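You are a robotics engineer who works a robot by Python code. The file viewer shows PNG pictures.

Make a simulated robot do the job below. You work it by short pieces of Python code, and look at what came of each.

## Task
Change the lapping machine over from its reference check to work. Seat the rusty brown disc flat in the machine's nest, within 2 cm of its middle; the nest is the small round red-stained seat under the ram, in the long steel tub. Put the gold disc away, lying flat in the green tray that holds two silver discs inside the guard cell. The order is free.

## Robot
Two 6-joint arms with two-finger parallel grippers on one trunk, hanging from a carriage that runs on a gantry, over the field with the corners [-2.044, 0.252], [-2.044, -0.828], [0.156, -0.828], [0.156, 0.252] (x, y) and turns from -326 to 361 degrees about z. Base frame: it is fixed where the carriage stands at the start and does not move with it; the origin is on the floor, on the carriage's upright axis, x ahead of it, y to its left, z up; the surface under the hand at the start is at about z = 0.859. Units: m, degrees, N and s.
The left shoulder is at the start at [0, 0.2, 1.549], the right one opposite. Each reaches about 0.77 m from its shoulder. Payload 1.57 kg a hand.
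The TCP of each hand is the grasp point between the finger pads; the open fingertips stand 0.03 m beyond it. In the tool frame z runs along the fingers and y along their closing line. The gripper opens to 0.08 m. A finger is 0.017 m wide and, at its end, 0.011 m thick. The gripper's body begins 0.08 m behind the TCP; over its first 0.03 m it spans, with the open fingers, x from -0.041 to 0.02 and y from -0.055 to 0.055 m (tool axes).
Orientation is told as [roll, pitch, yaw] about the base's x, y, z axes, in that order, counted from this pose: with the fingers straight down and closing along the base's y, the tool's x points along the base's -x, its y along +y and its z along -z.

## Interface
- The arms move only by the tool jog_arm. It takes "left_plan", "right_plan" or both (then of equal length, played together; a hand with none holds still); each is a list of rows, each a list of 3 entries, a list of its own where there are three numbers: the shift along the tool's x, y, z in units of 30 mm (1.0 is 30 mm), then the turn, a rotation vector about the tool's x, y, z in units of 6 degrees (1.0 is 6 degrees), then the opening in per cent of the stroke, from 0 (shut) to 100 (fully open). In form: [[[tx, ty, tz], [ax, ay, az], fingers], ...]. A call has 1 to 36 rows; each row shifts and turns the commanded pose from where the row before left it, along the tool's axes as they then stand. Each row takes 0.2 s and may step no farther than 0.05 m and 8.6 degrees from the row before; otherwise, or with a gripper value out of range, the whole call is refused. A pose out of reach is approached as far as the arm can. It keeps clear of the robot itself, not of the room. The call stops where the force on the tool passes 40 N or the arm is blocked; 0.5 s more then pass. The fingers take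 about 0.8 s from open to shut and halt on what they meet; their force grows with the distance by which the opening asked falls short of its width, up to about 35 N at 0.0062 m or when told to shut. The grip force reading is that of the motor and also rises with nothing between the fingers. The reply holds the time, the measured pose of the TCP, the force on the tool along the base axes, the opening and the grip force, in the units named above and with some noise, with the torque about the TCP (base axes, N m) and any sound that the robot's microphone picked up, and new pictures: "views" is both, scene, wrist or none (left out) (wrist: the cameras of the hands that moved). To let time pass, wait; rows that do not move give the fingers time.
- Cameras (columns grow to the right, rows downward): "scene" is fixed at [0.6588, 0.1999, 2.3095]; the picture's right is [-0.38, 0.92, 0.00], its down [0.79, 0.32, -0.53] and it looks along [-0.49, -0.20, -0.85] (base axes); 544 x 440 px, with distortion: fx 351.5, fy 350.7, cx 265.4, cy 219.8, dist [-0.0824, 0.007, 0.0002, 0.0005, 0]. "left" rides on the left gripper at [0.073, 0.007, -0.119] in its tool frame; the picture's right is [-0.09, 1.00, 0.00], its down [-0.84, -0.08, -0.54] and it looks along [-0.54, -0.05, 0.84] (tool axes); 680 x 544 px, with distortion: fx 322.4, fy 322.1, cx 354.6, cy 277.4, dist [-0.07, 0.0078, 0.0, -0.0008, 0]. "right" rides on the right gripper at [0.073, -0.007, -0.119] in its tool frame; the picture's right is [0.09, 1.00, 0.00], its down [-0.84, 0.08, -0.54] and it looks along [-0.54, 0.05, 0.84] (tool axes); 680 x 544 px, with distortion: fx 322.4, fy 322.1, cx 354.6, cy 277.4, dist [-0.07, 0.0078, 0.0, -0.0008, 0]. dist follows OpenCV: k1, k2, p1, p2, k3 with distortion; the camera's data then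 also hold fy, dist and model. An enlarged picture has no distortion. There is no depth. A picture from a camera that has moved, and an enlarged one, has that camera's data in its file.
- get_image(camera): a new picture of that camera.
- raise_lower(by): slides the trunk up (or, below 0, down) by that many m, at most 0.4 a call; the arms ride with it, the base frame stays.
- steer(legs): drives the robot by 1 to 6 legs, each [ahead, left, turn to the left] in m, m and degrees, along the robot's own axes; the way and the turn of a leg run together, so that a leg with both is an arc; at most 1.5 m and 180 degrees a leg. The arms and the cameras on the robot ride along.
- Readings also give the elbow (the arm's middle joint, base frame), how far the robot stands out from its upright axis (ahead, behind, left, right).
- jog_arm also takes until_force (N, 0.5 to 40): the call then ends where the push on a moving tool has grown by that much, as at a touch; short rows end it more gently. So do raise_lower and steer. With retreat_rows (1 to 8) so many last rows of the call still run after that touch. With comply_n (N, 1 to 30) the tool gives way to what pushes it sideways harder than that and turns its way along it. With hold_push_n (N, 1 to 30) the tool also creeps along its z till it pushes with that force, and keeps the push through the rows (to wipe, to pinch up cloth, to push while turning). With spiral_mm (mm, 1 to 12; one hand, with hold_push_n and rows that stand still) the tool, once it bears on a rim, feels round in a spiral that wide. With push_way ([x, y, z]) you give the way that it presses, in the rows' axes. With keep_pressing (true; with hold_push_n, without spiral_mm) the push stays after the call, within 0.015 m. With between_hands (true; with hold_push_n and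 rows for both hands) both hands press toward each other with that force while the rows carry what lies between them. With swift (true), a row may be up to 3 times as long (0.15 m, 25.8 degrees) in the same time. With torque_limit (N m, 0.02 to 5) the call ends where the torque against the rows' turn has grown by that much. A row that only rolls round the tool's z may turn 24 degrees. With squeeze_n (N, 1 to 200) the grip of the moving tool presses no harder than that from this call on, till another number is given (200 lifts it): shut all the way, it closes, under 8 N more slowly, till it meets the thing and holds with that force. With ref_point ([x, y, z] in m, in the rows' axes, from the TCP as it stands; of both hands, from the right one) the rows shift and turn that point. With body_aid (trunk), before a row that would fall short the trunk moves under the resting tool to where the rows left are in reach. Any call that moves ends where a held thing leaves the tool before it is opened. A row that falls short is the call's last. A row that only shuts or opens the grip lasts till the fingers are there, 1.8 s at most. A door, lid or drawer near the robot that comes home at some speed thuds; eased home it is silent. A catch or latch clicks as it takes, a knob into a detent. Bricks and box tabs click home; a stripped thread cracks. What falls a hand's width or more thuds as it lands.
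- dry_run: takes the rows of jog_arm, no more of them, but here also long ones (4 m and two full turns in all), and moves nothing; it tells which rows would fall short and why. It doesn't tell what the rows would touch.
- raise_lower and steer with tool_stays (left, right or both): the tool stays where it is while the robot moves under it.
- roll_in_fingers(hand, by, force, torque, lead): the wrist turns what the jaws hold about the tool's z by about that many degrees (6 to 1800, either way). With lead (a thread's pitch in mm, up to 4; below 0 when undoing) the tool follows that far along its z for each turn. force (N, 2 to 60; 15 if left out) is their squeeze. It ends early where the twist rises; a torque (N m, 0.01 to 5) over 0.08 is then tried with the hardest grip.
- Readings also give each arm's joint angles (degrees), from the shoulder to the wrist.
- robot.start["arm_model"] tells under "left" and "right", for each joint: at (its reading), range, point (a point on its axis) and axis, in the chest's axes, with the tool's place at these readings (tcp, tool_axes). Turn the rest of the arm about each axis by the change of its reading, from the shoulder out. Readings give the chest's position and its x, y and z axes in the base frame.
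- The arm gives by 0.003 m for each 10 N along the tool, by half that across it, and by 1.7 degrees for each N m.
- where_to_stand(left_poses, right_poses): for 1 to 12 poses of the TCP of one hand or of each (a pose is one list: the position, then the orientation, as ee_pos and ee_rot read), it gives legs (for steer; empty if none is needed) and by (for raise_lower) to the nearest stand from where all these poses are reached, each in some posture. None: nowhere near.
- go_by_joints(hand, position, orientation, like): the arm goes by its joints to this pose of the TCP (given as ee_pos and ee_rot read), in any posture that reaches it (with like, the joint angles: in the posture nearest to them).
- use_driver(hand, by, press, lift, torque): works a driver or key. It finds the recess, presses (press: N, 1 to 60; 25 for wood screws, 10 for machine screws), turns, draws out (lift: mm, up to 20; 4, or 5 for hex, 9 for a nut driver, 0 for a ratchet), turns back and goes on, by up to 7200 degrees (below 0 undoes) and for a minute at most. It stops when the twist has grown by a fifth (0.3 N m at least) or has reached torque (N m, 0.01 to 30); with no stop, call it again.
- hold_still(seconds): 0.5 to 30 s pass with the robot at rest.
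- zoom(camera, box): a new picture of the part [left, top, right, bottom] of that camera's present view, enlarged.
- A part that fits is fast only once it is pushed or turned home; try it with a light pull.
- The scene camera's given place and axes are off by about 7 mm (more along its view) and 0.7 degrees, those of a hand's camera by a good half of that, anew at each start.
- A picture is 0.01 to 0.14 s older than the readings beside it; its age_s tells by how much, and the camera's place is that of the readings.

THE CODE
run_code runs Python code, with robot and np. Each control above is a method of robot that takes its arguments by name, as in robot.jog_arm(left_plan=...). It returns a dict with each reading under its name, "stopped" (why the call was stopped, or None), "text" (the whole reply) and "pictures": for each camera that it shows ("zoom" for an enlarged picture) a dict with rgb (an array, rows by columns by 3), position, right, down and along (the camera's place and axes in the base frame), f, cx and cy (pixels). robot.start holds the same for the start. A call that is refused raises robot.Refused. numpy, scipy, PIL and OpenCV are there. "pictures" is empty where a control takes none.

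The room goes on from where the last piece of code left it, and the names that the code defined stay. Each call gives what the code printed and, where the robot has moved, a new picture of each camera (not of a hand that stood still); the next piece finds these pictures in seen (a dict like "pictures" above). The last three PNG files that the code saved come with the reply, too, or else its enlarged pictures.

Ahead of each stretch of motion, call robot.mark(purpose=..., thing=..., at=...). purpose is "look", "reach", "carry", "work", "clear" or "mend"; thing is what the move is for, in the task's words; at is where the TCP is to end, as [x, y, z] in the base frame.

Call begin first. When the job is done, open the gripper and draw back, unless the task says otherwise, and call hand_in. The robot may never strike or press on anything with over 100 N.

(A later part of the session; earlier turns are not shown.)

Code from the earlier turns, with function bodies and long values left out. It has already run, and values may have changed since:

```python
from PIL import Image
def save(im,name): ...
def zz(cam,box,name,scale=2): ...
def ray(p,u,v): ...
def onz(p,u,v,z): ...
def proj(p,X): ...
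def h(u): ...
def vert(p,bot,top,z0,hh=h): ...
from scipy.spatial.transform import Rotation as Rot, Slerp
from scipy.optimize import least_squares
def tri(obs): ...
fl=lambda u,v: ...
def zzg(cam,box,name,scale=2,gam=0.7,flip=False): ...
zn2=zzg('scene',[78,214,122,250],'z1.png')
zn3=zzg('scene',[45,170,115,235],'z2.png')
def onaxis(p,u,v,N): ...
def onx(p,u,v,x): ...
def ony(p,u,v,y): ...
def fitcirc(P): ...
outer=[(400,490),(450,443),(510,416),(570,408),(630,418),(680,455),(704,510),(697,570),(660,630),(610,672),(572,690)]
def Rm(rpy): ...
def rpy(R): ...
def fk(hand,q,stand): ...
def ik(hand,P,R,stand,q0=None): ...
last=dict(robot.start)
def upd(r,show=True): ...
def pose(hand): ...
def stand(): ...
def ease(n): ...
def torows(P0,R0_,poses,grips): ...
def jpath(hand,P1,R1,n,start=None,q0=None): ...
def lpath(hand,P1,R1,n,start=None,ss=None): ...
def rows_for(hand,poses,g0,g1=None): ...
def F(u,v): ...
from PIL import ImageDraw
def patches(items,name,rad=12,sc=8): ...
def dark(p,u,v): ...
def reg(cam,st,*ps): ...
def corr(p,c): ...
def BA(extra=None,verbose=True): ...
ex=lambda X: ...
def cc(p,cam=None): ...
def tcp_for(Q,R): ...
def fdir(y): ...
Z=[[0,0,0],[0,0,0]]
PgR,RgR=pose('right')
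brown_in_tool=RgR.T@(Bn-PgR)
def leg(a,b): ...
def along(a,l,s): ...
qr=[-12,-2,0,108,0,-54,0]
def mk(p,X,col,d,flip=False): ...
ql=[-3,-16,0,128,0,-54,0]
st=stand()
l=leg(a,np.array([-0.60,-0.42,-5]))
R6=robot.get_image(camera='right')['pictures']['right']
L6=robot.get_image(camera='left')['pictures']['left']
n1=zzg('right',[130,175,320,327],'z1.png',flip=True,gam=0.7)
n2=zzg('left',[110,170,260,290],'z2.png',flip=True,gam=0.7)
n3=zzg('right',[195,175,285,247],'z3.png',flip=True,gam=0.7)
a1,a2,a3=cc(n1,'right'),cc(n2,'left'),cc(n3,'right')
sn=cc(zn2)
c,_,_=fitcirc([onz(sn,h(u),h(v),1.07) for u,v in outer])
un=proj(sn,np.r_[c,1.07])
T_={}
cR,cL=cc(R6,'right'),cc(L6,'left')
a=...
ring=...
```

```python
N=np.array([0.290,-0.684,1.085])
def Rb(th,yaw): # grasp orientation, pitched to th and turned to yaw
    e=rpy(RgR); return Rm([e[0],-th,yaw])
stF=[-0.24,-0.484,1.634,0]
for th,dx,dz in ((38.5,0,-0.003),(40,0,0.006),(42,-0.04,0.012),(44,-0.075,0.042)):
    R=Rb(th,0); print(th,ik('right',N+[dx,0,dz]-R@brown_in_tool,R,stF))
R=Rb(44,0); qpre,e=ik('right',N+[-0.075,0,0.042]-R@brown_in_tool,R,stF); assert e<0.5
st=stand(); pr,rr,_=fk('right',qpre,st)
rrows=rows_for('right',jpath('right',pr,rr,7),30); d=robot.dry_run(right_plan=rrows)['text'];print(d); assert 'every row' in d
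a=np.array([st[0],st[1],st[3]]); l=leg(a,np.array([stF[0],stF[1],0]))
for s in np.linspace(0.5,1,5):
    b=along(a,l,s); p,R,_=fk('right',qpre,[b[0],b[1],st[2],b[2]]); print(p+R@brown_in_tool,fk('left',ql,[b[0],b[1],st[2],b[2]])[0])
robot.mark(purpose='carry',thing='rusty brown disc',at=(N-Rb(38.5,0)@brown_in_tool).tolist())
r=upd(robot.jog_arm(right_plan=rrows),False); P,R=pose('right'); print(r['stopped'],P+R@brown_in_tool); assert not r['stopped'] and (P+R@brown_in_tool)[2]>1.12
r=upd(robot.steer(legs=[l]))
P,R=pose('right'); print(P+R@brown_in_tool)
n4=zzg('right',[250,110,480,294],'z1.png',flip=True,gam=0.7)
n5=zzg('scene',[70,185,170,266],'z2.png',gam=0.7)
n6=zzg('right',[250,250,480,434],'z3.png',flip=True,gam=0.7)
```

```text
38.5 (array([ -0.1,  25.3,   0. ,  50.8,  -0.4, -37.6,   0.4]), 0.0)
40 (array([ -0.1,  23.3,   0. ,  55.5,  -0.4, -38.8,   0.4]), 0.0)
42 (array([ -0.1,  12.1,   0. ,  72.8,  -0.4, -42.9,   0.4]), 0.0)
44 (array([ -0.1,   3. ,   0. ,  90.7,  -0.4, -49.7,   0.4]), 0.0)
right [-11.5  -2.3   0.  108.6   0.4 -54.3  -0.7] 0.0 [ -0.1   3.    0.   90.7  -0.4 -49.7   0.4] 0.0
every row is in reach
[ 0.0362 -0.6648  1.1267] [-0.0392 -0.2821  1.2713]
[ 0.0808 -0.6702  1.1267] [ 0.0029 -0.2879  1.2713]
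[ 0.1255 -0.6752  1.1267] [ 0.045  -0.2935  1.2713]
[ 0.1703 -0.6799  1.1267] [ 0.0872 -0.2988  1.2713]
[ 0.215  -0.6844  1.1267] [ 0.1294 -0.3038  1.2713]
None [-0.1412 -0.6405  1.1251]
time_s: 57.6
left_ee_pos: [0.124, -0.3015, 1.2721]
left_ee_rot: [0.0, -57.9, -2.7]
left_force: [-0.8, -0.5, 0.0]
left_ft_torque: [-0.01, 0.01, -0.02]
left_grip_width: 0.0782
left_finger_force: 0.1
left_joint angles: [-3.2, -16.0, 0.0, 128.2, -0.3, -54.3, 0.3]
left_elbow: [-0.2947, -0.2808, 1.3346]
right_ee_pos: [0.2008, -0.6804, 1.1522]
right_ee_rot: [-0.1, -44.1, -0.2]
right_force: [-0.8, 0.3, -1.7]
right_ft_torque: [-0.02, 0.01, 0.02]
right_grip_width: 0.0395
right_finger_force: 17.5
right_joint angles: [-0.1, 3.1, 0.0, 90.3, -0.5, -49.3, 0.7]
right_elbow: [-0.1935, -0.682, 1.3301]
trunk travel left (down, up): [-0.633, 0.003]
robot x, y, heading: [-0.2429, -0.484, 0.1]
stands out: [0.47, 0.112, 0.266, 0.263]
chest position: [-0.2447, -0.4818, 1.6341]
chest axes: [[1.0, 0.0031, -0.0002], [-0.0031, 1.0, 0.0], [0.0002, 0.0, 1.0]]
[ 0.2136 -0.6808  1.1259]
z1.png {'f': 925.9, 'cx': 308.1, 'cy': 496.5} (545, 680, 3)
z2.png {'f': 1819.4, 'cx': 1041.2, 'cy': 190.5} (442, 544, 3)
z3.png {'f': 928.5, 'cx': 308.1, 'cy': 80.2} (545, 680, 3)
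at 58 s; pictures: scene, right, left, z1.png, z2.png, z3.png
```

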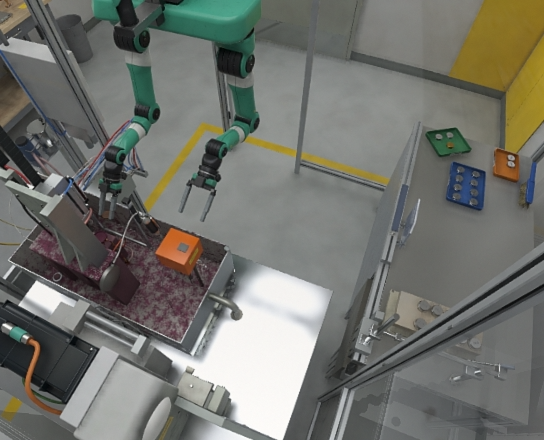

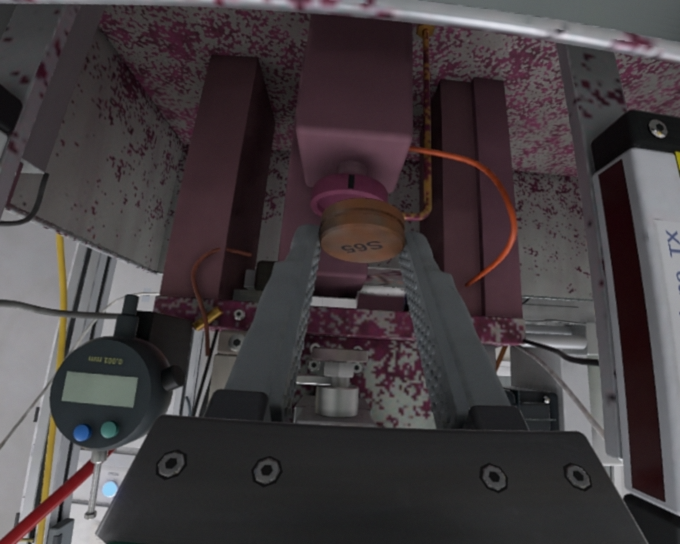

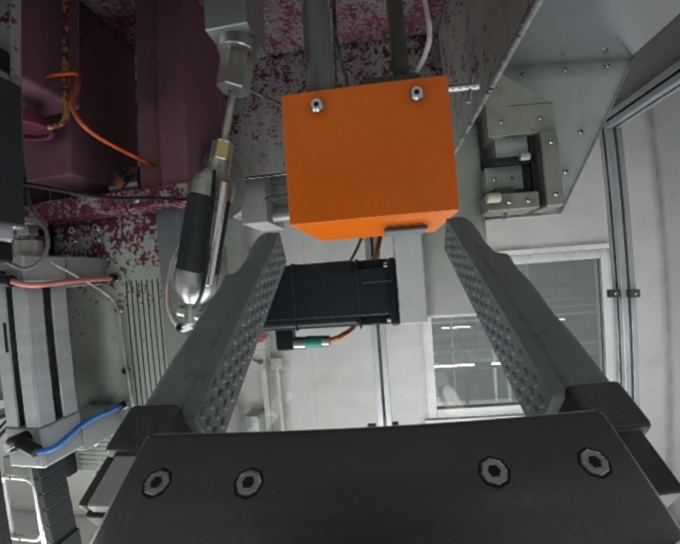

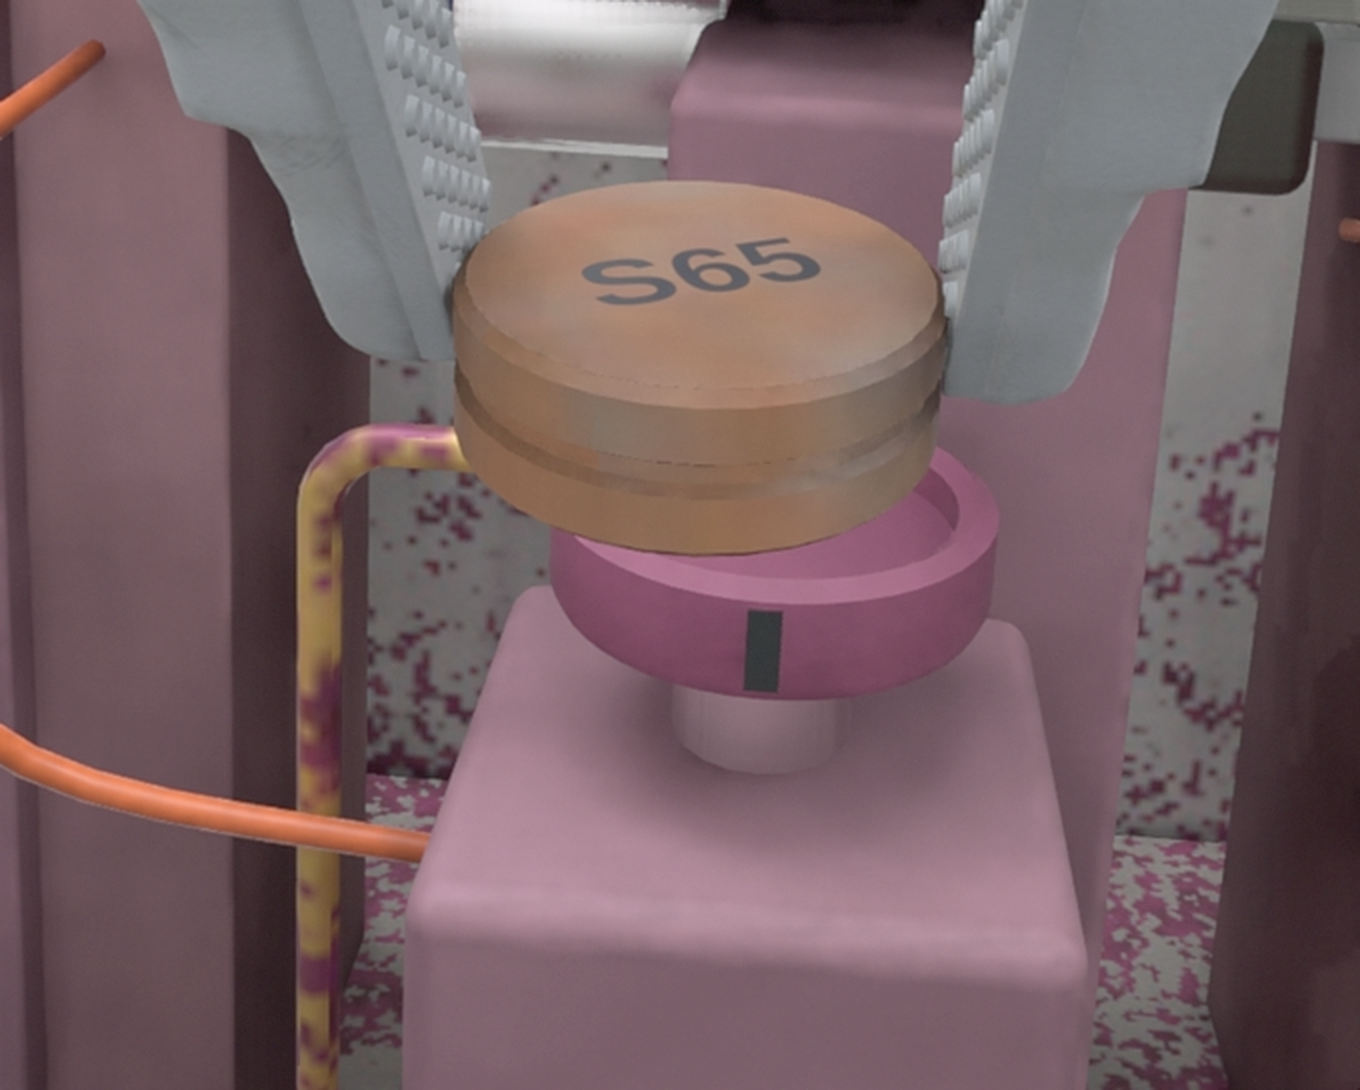

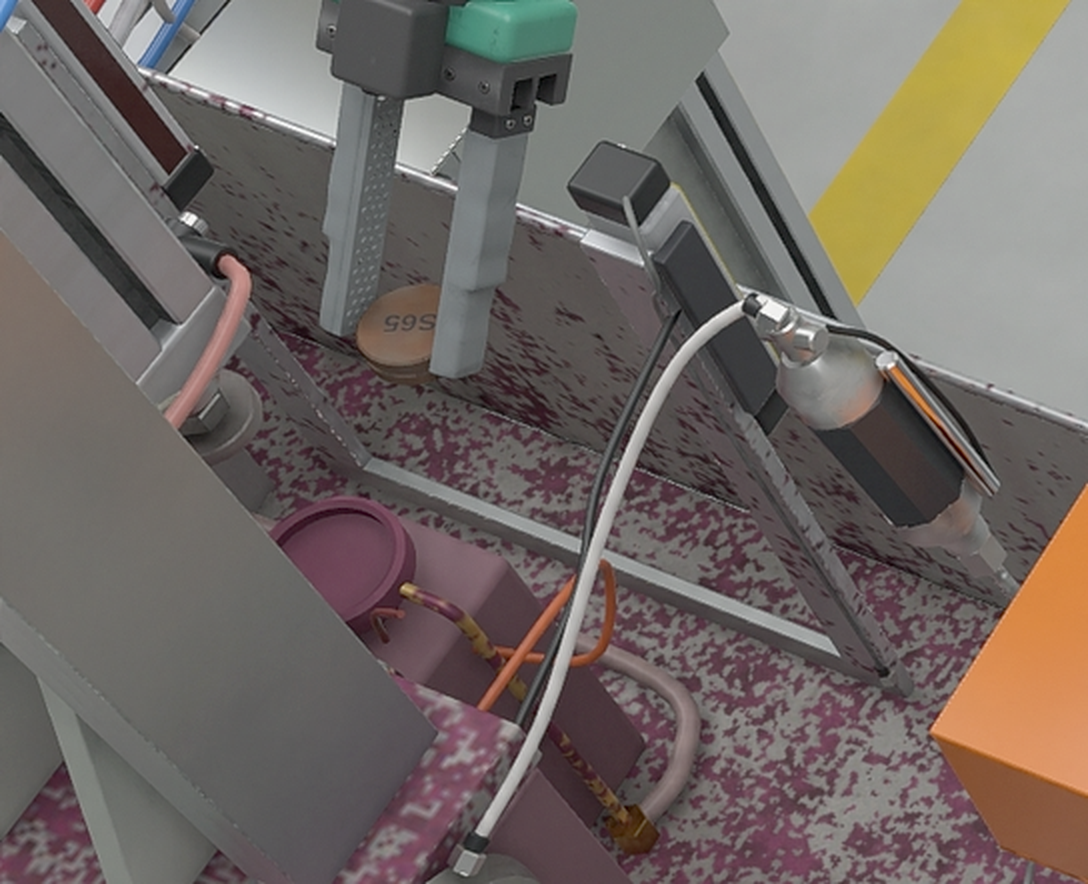

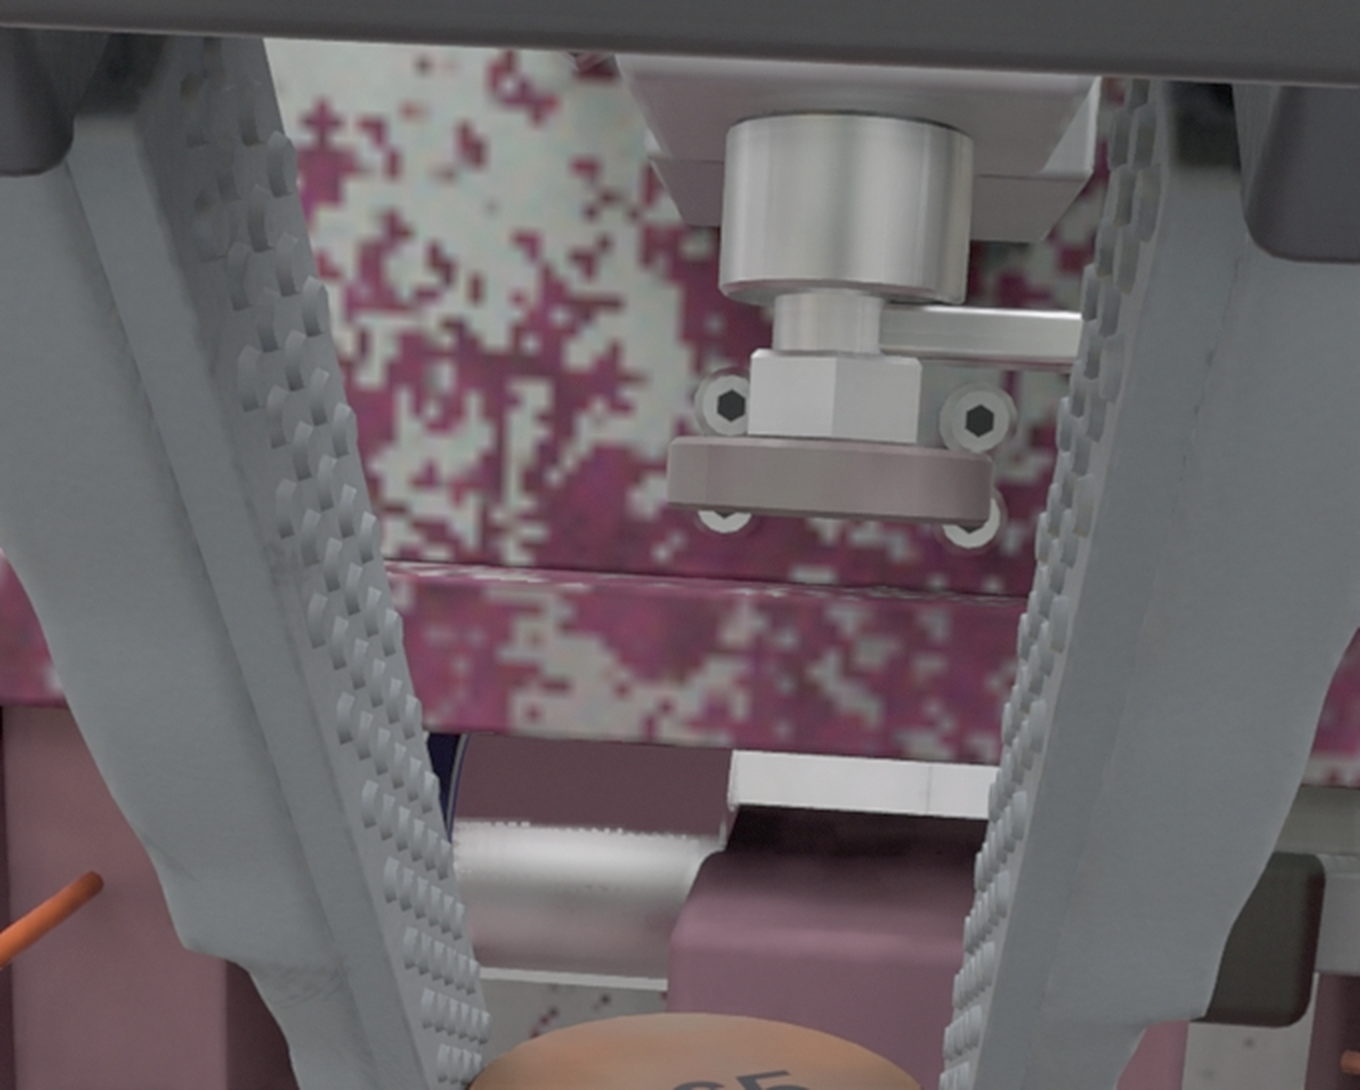

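```python
def fit3(sets,x0,rfix=None):
    def f(x):
        res=[]
        r=x[3] if rfix is None else rfix
        t=np.linspace(0,2*np.pi,721); Cc=x[:3]+r*np.c_[np.cos(t),np.sin(t),0*t]
        for p,uv in sets:
            Xc=Cc-p['position']; U=np.c_[Xc@p['right']/(Xc@p['along'])*p['f']+p['cx'],Xc@p['down']/(Xc@p['along'])*p['f']+p['cy']]
            for q in uv:
                i=min(np.argmin(((U-q)**2).sum(1)),719); e=U[i+1]-U[i]; e/=np.linalg.norm(e); w=np.array(q)-U[i]; res.append(e[0]*w[1]-e[1]*w[0])
        return np.array(res)
    s=least_squares(f,x0,x_scale=0.001,diff_step=1e-5); return s.x,round(float(np.sqrt(np.mean(s.fun**2))),2)
a4,a5,a6=cc(n4,'right'),cc(n5,'scene'),cc(n6,'right')
ring4=[F(u,v) for u,v in [(938,448),(970,472),(993,500),(999,525),(980,560),(930,587),(860,602),(790,604),(710,595),(640,575),(585,545)]]
outs=[(h(u),h(v)) for u,v in outer]
x0=np.r_[N,0.029]
print('near+scene',fit3([(a4,ring4),(sn,outs)],x0))
print('near+far',fit3([(a4,ring4),(a3,[F(u,v) for u,v in ring])],x0))
print('near r',fit3([(a4,ring4)],x0,0.029))
dt4=[F(u,v) for u,v in [(466,275),(485,235),(545,202),(620,185),(700,181),(790,192),(870,220),(925,262),(938,300),(915,342),(850,374),(750,389),(660,385),(570,364),(500,327)]]
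dt5=[(h(u),h(v)) for u,v in [(358,335),(365,313),(383,295),(405,286),(428,284),(364,352),(380,363),(400,366),(422,361)]]
P,R=pose('right'); Dt=P+R@(brown_in_tool+RgR.T@np.array([0,0,0.014]))
print('disc top',Dt,(np.array([679,544])-proj(a4,Dt)+.5)*2-.5,(proj(a5,Dt)+.5)*2-.5)
print(tri([(a4,*F(702,272)),(a5,h(410),h(324))]))
print('foot',tri([(a6,*F(832,445)),(sn,h(272),h(222))]))
im=Image.open('z2.png');d=ImageDraw.Draw(im)
for t in np.linspace(0,6.28,16): mk(a5,Dt+R@RgR.T@np.array([np.cos(t),np.sin(t),0])*0.0188,'red',d)
im.crop((250,200,600,480)).resize((1050,840)).save('z2.png')
```

```text
near+scene (array([ 0.291 , -0.6858,  1.0829,  0.0292]), 0.92)
near+far (array([ 0.2859, -0.6837,  1.0864,  0.0298]), 3.61)
near r (array([ 0.2943, -0.6864,  1.0811,  0.029 ]), 0.37)
disc top [ 0.2118 -0.6808  1.1398] [713.3556 257.5924] [403.8771 325.6605]
(array([ 0.21  , -0.6799,  1.139 ]), [0.0002, 0.0002])
foot (array([ 0.2882, -0.6846,  1.1916]), [0.0017, 0.0017])
at 58 s; pictures: z2.png
```

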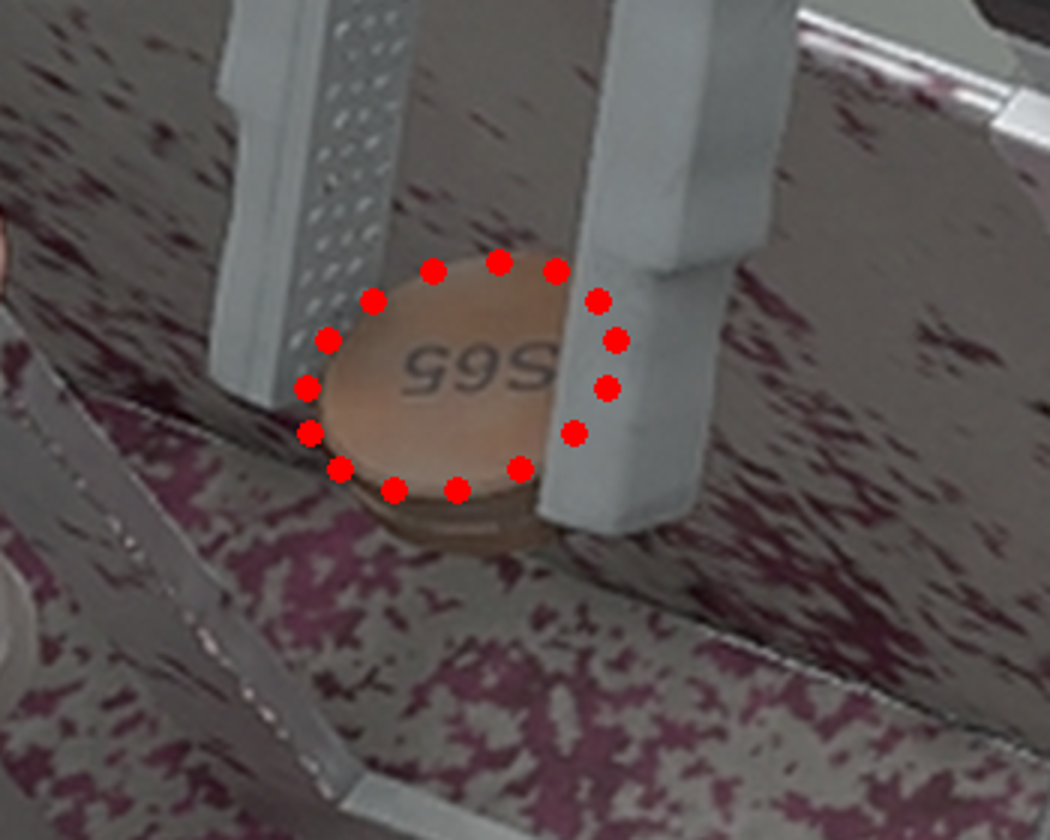

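```python
N=np.array([0.291,-0.687,1.0837])
P,R=pose('right'); D0=P+R@brown_in_tool; D2=N+[0,0,0.0062]; D1=np.array([0.245,-0.687,1.0915]); RH=Rb(39.5,-0.5)
w=Rot.from_matrix(RH@R.T).as_rotvec(); rp=[]
for s in ease(10):
    Rs=Rot.from_rotvec(w*s).as_matrix()@R; D=(1-s)**2*D0+2*s*(1-s)*D1+s*s*D2; p=D-Rs@brown_in_tool; rp.append((p,Rs))
    print(D,'box',p+Rs@np.array([-0.041,0,-0.08]),p+Rs@np.array([-0.041,0,-0.11]),'cam',p+Rs@np.array([0.073,0,-0.119]))
rrows=rows_for('right',rp,30); d=robot.dry_run(right_plan=rrows)['text'];print(d); assert 'every row' in d
robot.mark(purpose='carry',thing='rusty brown disc',at=(N-[0,0,0.003]-Rb(38,0)@brown_in_tool).tolist())
r=upd(robot.jog_arm(right_plan=rrows,until_force=5),False); P,R=pose('right'); print(r['stopped'],P+R@brown_in_tool,last['right_ee_rot'],last['right_force'])
n7=zzg('right',[250,130,480,314],'z1.png',flip=True,gam=0.7)
n8=zzg('scene',[78,206,132,250],'z2.png',gam=0.7)
n9=zzg('left',[0,90,150,310],'z3.png',flip=True,gam=0.7)
```

```text
[ 0.2153 -0.6811  1.124 ] box [ 0.1766 -0.6805  1.2364] [ 0.1558 -0.6804  1.258 ] cam [ 0.0675 -0.68    1.1853]
[ 0.2203 -0.682   1.1191] box [ 0.1822 -0.6814  1.2317] [ 0.1615 -0.6812  1.2534] cam [ 0.0728 -0.6808  1.1813]
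[ 0.2278 -0.6832  1.1126] box [ 0.1908 -0.6825  1.2255] [ 0.1703 -0.6823  1.2474] cam [ 0.0809 -0.6819  1.1761]
[ 0.2375 -0.6844  1.1057] box [ 0.2017 -0.6837  1.2191] [ 0.1814 -0.6835  1.2412] cam [ 0.0913 -0.683   1.1709]
[ 0.2486 -0.6854  1.0997] box [ 0.2142 -0.6847  1.2135] [ 0.1942 -0.6845  1.2358] cam [ 0.1032 -0.6839  1.1665]
[ 0.2604 -0.6862  1.0951] box [ 0.2273 -0.6854  1.2092] [ 0.2076 -0.6852  1.2318] cam [ 0.1158 -0.6845  1.1637]
[ 0.2718 -0.6867  1.0921] box [ 0.24   -0.6859  1.2066] [ 0.2205 -0.6856  1.2294] cam [ 0.128  -0.6849  1.1623]
[ 0.2816 -0.6869  1.0906] box [ 0.2508 -0.686   1.2054] [ 0.2315 -0.6858  1.2284] cam [ 0.1384 -0.685   1.162 ]
[ 0.2884 -0.687   1.09  ] box [ 0.2583 -0.6861  1.205 ] [ 0.2392 -0.6858  1.2281] cam [ 0.1457 -0.685   1.1623]
[ 0.291  -0.687   1.0899] box [ 0.2612 -0.6861  1.2049] [ 0.2421 -0.6858  1.2281] cam [ 0.1484 -0.685   1.1625]
every row is in reach
None [ 0.2893 -0.687   1.089 ] [-0.3, -39.8, -0.5] [0.9, 0.4, -2.1]
z1.png {'f': 930.4, 'cx': 308.1, 'cy': 437.7} (545, 680, 3)
z2.png {'f': 3340.3, 'cx': 1827.5, 'cy': 140.5} (442, 544, 3)
z3.png {'f': 718.0, 'cx': 906.9, 'cy': 466.0} (545, 680, 3)
at 62 s; pictures: scene, right, z1.png, z2.png, z3.png
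```

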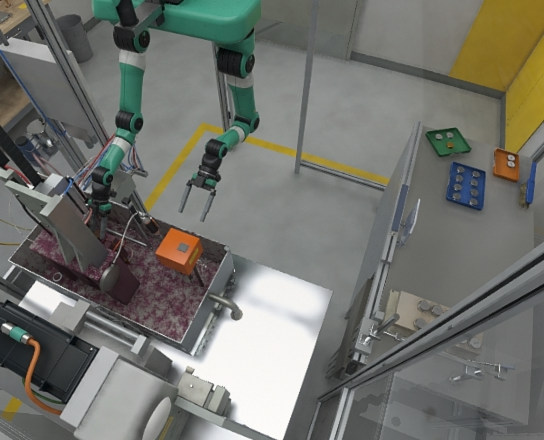

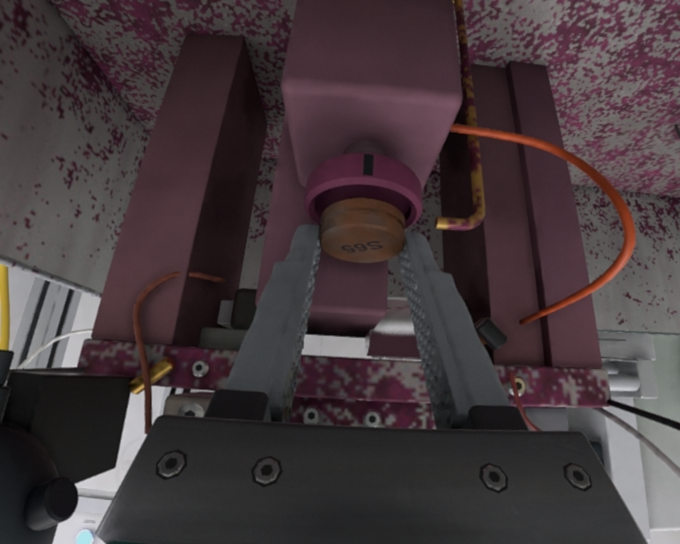

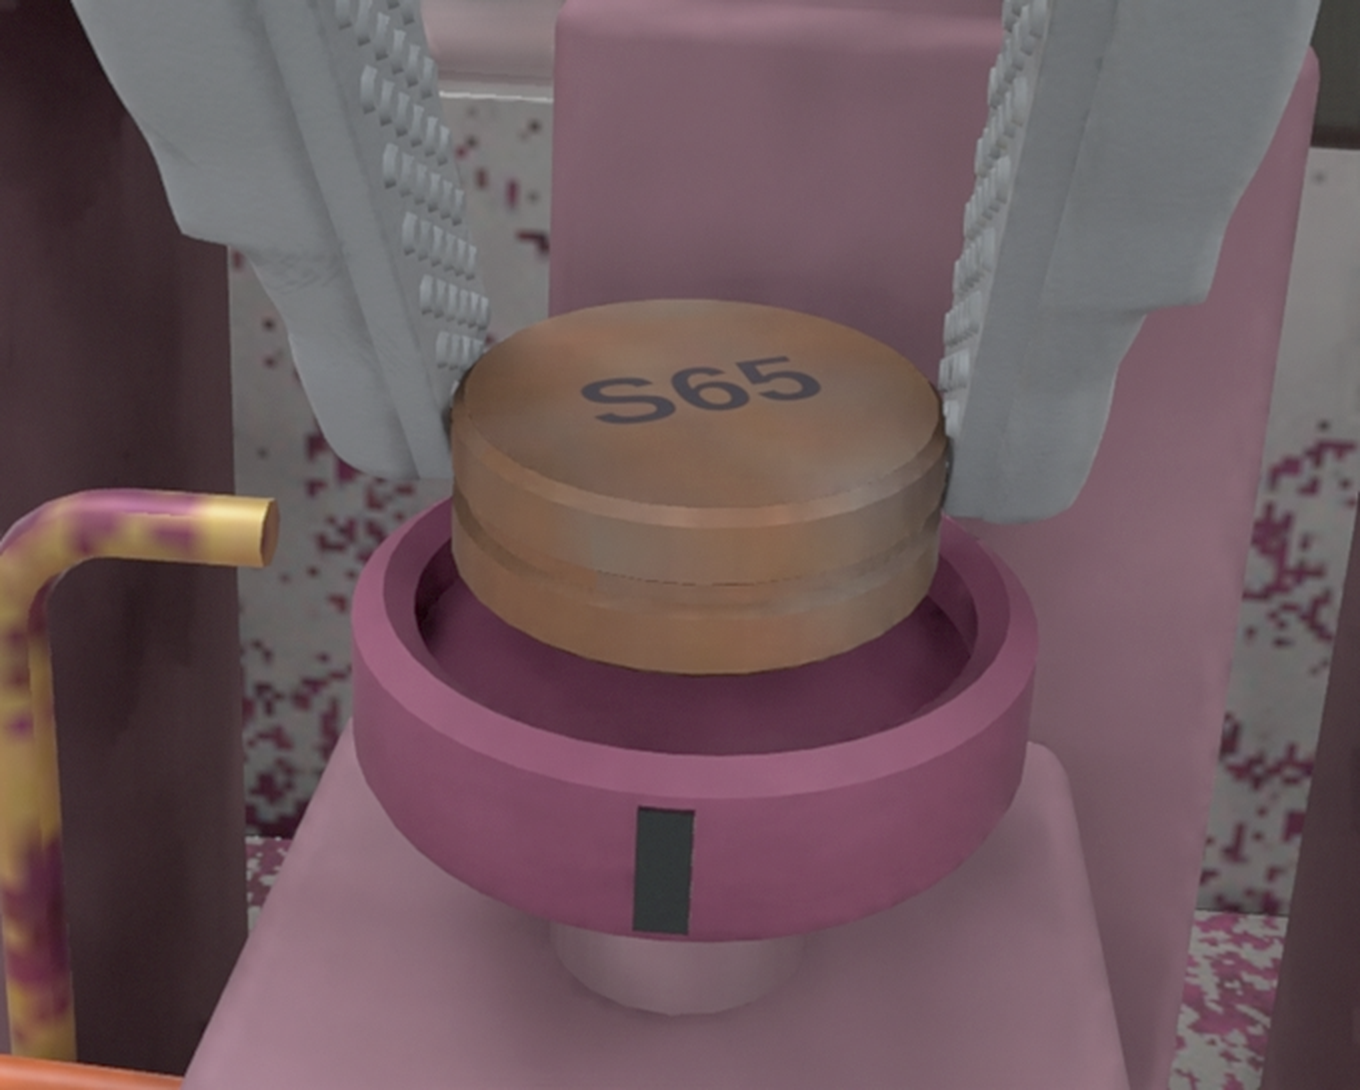

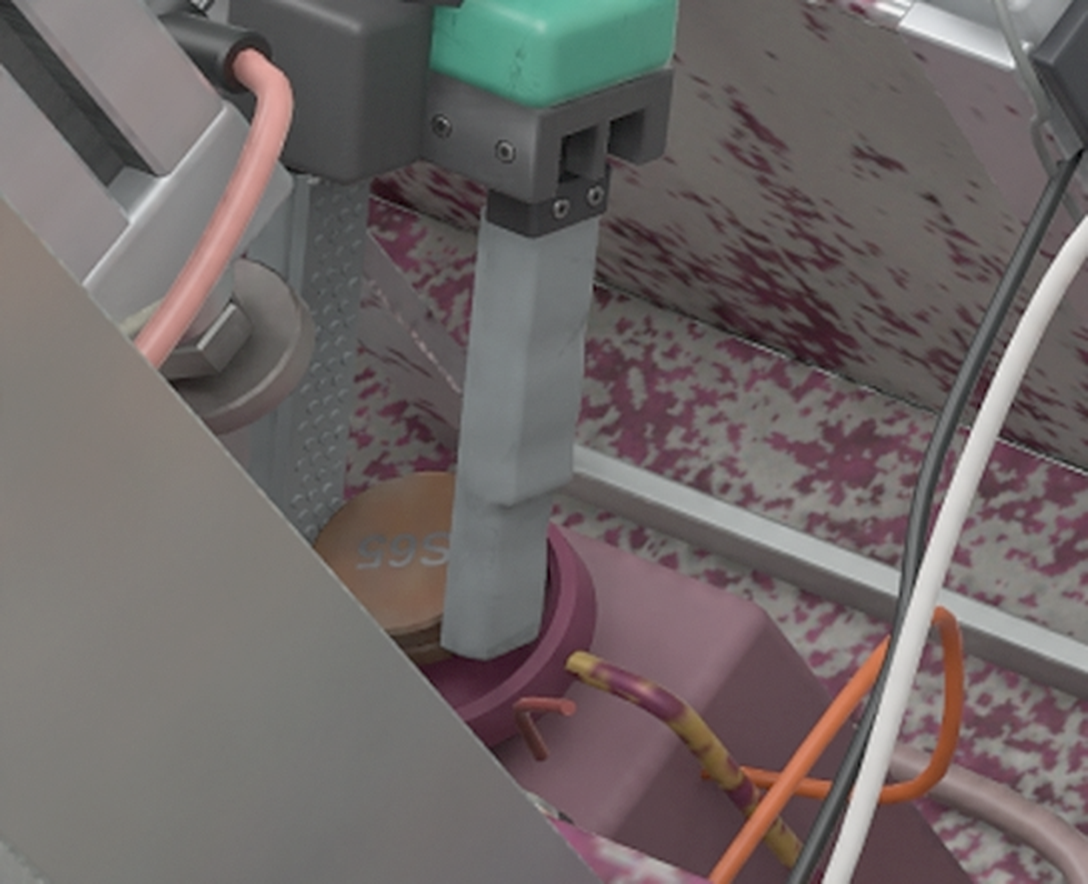

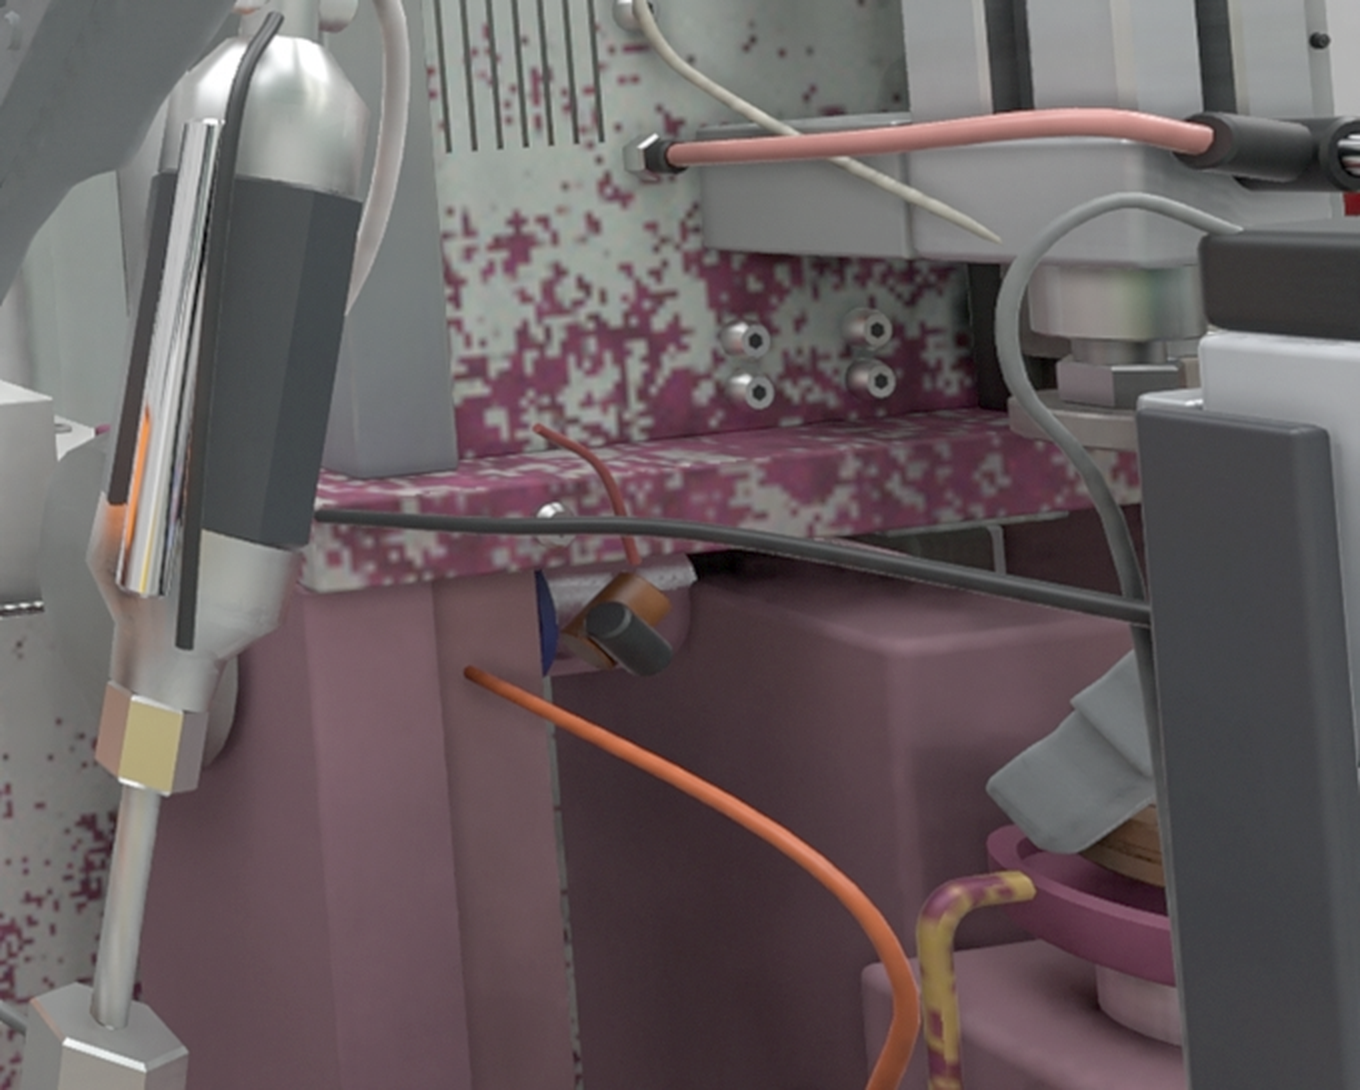

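```python
a7,a8=cc(n7,'right'),cc(n8,'scene')
ring7=[F(u,v) for u,v in [(445,498),(400,527),(365,568),(352,612),(370,670),(430,725),(520,768),(620,792),(720,798),(830,788),(930,756),(1000,710),(1037,645),(1025,590),(985,545)]]
x,e=fit3([(a7,ring7),(sn,outs)],np.r_[N,0.029]); print(x,e)
Dc,_=tri([(a7,*F(702,391)),(a8,h(405),h(550))]); P,R=pose('right'); Db=Dc-R@RgR.T@np.array([0,0,0.014]); dlt=x[:3]-Db; print(Db,'nest - disc bottom',dlt)
assert np.linalg.norm(dlt[:2])<0.006
D0=P+R@brown_in_tool; RF=Rb(37.8,-0.5); w=Rot.from_matrix(RF@R.T).as_rotvec(); rp=[]
for s,dz in zip([.4,.8,1,1,1,1,1,1,1,1],np.cumsum([2,2,1.5,1.5,1,1,1,1,1,1])/1000):
    Rs=Rot.from_rotvec(w*s).as_matrix()@R; D=D0+s*np.array([dlt[0]-0.001,dlt[1],0])-[0,0,dz]; rp.append((D-Rs@brown_in_tool,Rs))
r=upd(robot.jog_arm(right_plan=rows_for('right',rp,30),until_force=3),False); P,R=pose('right'); print(r['stopped'],P+R@brown_in_tool,last['right_ee_rot'],last['right_force'],last['right_ft_torque'],last['right_grip_width'])
n10=zzg('right',[250,130,480,314],'z1.png',flip=True,gam=0.7)
n11=zzg('scene',[78,206,132,250],'z2.png',gam=0.7)
n12=zzg('left',[5,95,85,165],'z3.png',flip=True,gam=0.7)
```

```text
[ 0.2913 -0.6861  1.0833  0.0285] 2.21
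[ 0.2876 -0.6857  1.0895] nest - disc bottom [ 0.0038 -0.0004 -0.0062]
stopped in row 10 (right hand): the force on the tool changed by as much as was asked; the commanded pose now lies on the row's line, as far along as the tool got [ 0.2931 -0.6872  1.0811] [-0.1, -37.8, -0.6] [0.7, 0.3, -0.5] [0.03, -0.01, -0.01] 0.0395
z1.png {'f': 930.4, 'cx': 308.1, 'cy': 437.7} (545, 680, 3)
z2.png {'f': 3340.3, 'cx': 1827.5, 'cy': 140.5} (442, 544, 3)
z3.png {'f': 2098.8, 'cx': 2532.6, 'cy': 1321.2} (545, 680, 3)
at 64 s; pictures: scene, right, z1.png, z2.png, z3.png
```

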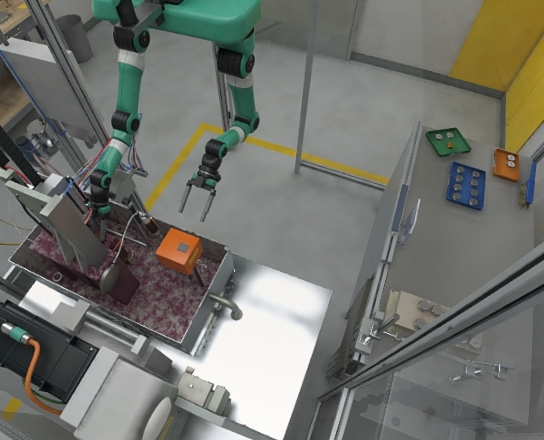

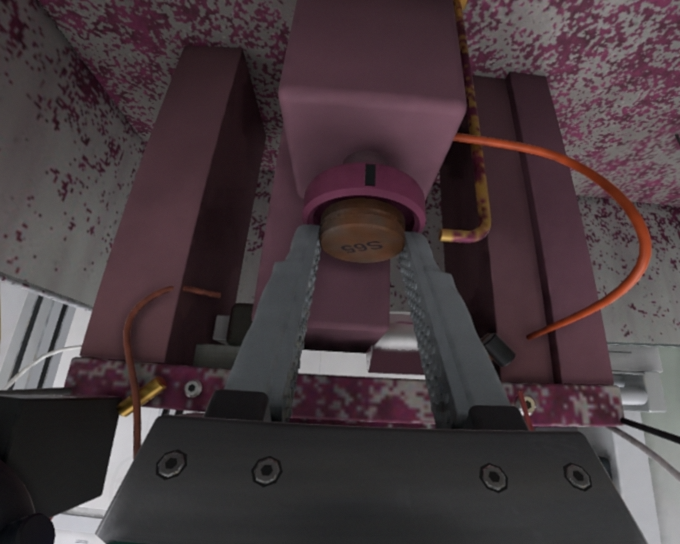

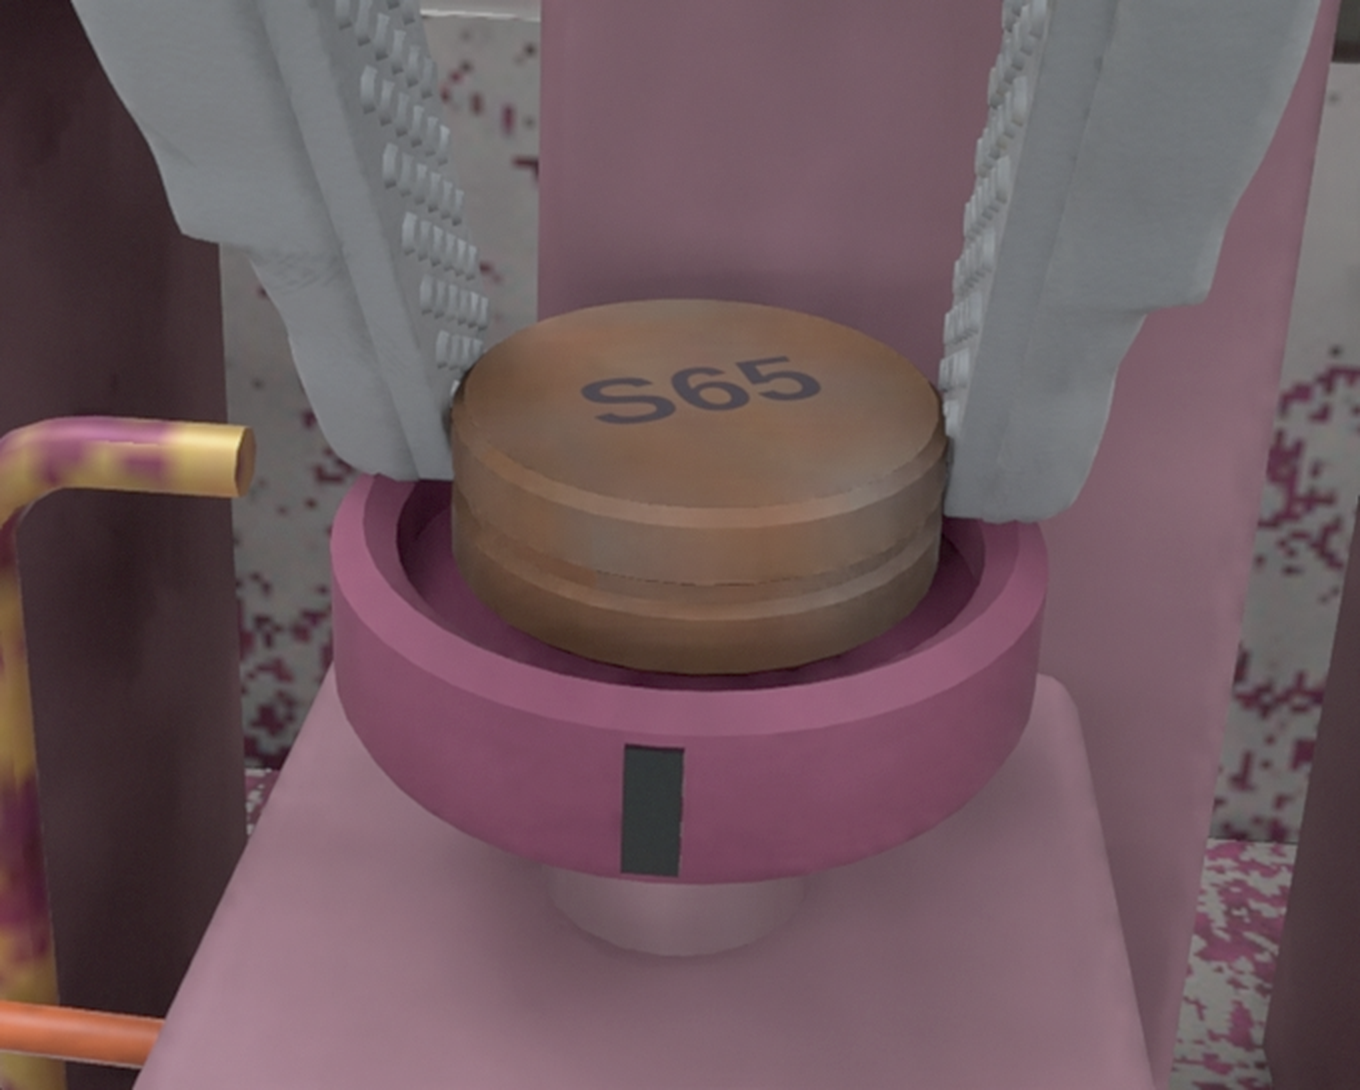

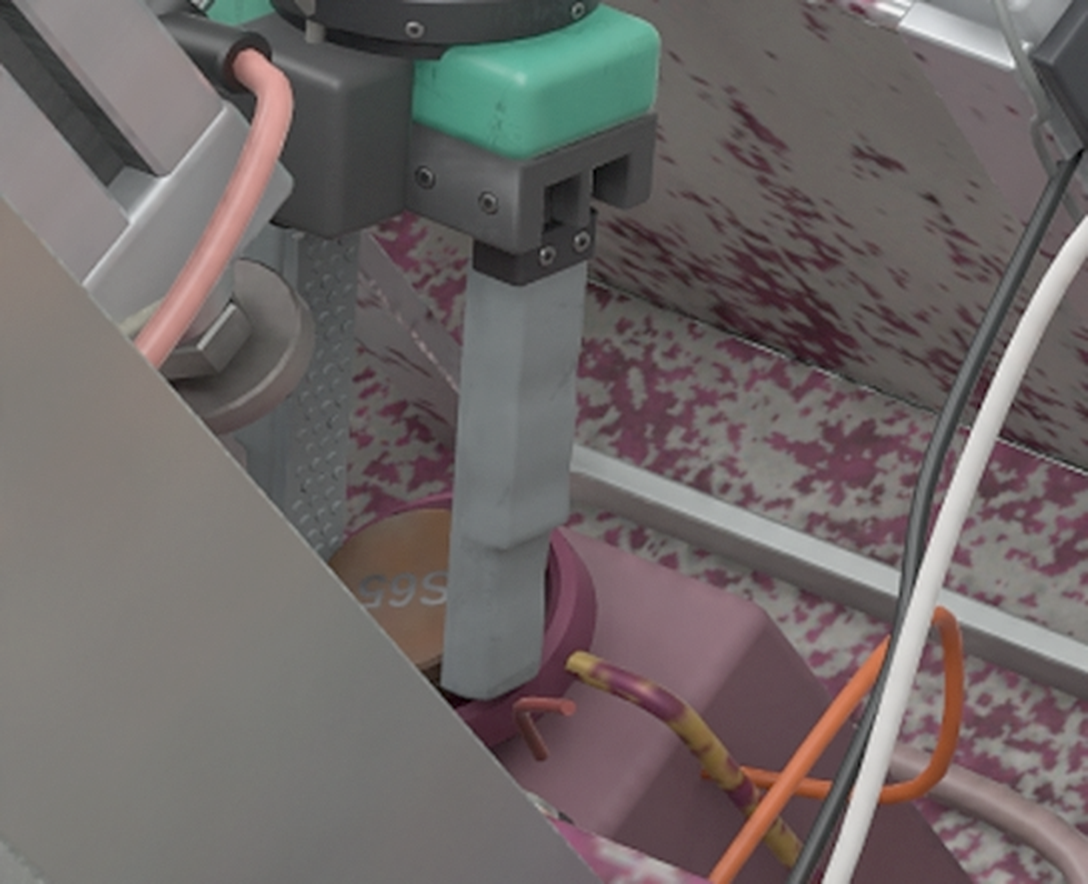

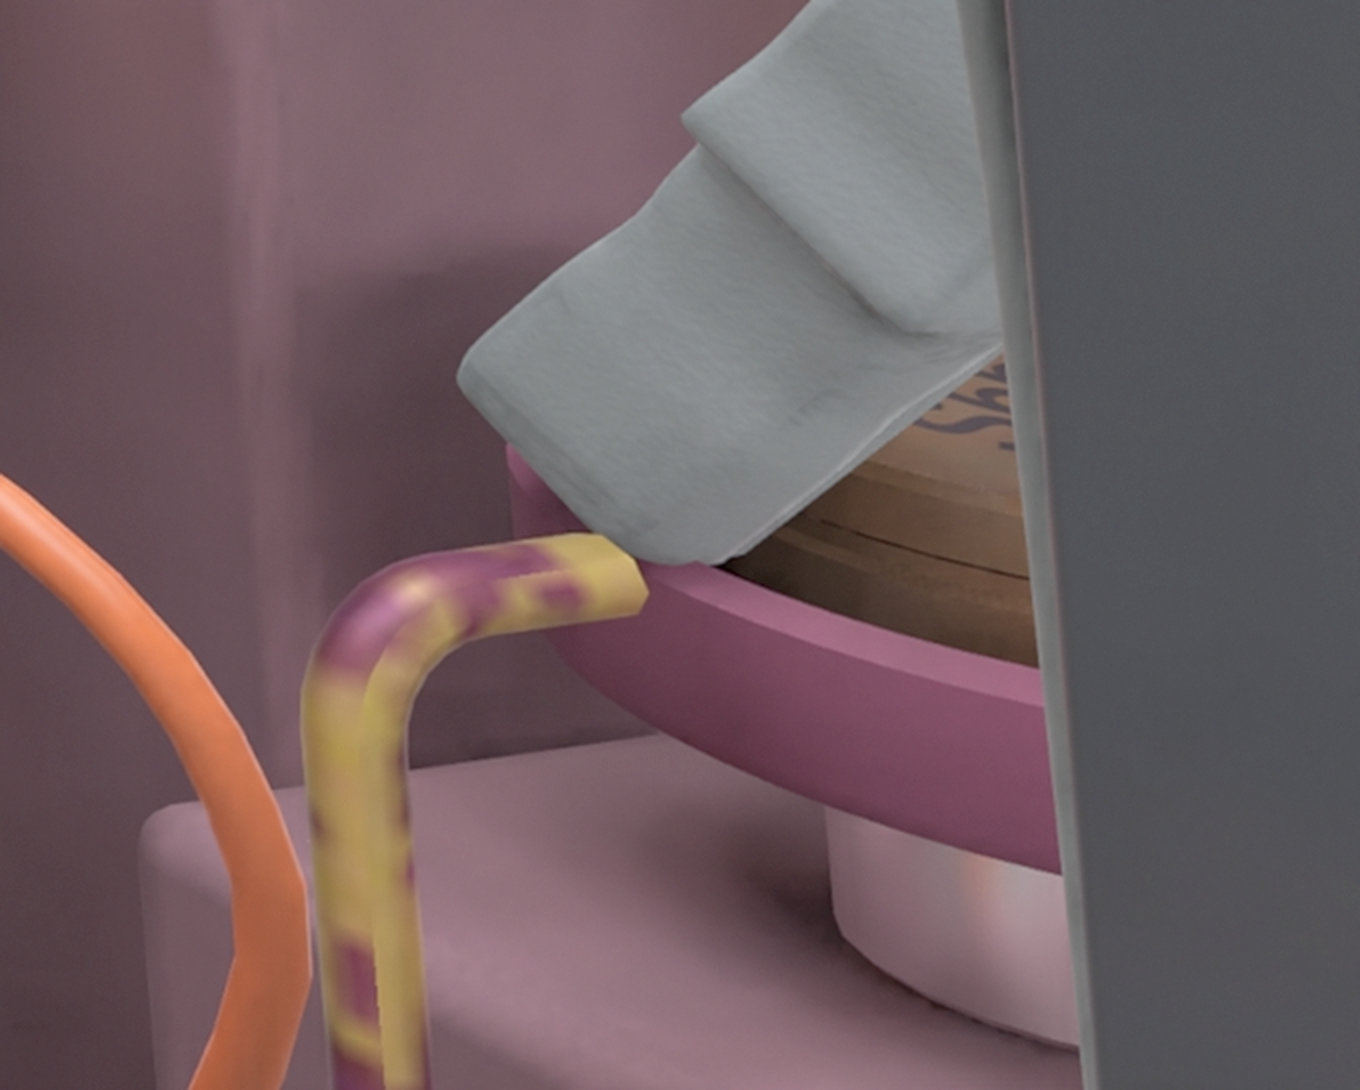

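```python
P,R=pose('right')
robot.mark(purpose='clear',thing='rusty brown disc',at=[0.07,-0.685,1.20])
r=upd(robot.jog_arm(right_plan=[Z+[60]]),False); print(r['stopped'],last['right_grip_width'],last['right_force'],[l for l in r['text'].split('\n') if 'sound' in l or 'heard' in l])
n13=zzg('right',[250,130,480,314],'z1.png',flip=True,gam=0.7)
n14=zzg('left',[5,95,85,165],'z2.png',flip=True,gam=0.7)
```

```text
None 0.0479 [-0.1, -0.6, 0.5] []
z1.png {'f': 930.4, 'cx': 308.1, 'cy': 437.7} (545, 680, 3)
z2.png {'f': 2098.8, 'cx': 2532.6, 'cy': 1321.2} (545, 680, 3)
at 65 s; pictures: scene, right, z1.png, z2.png
```

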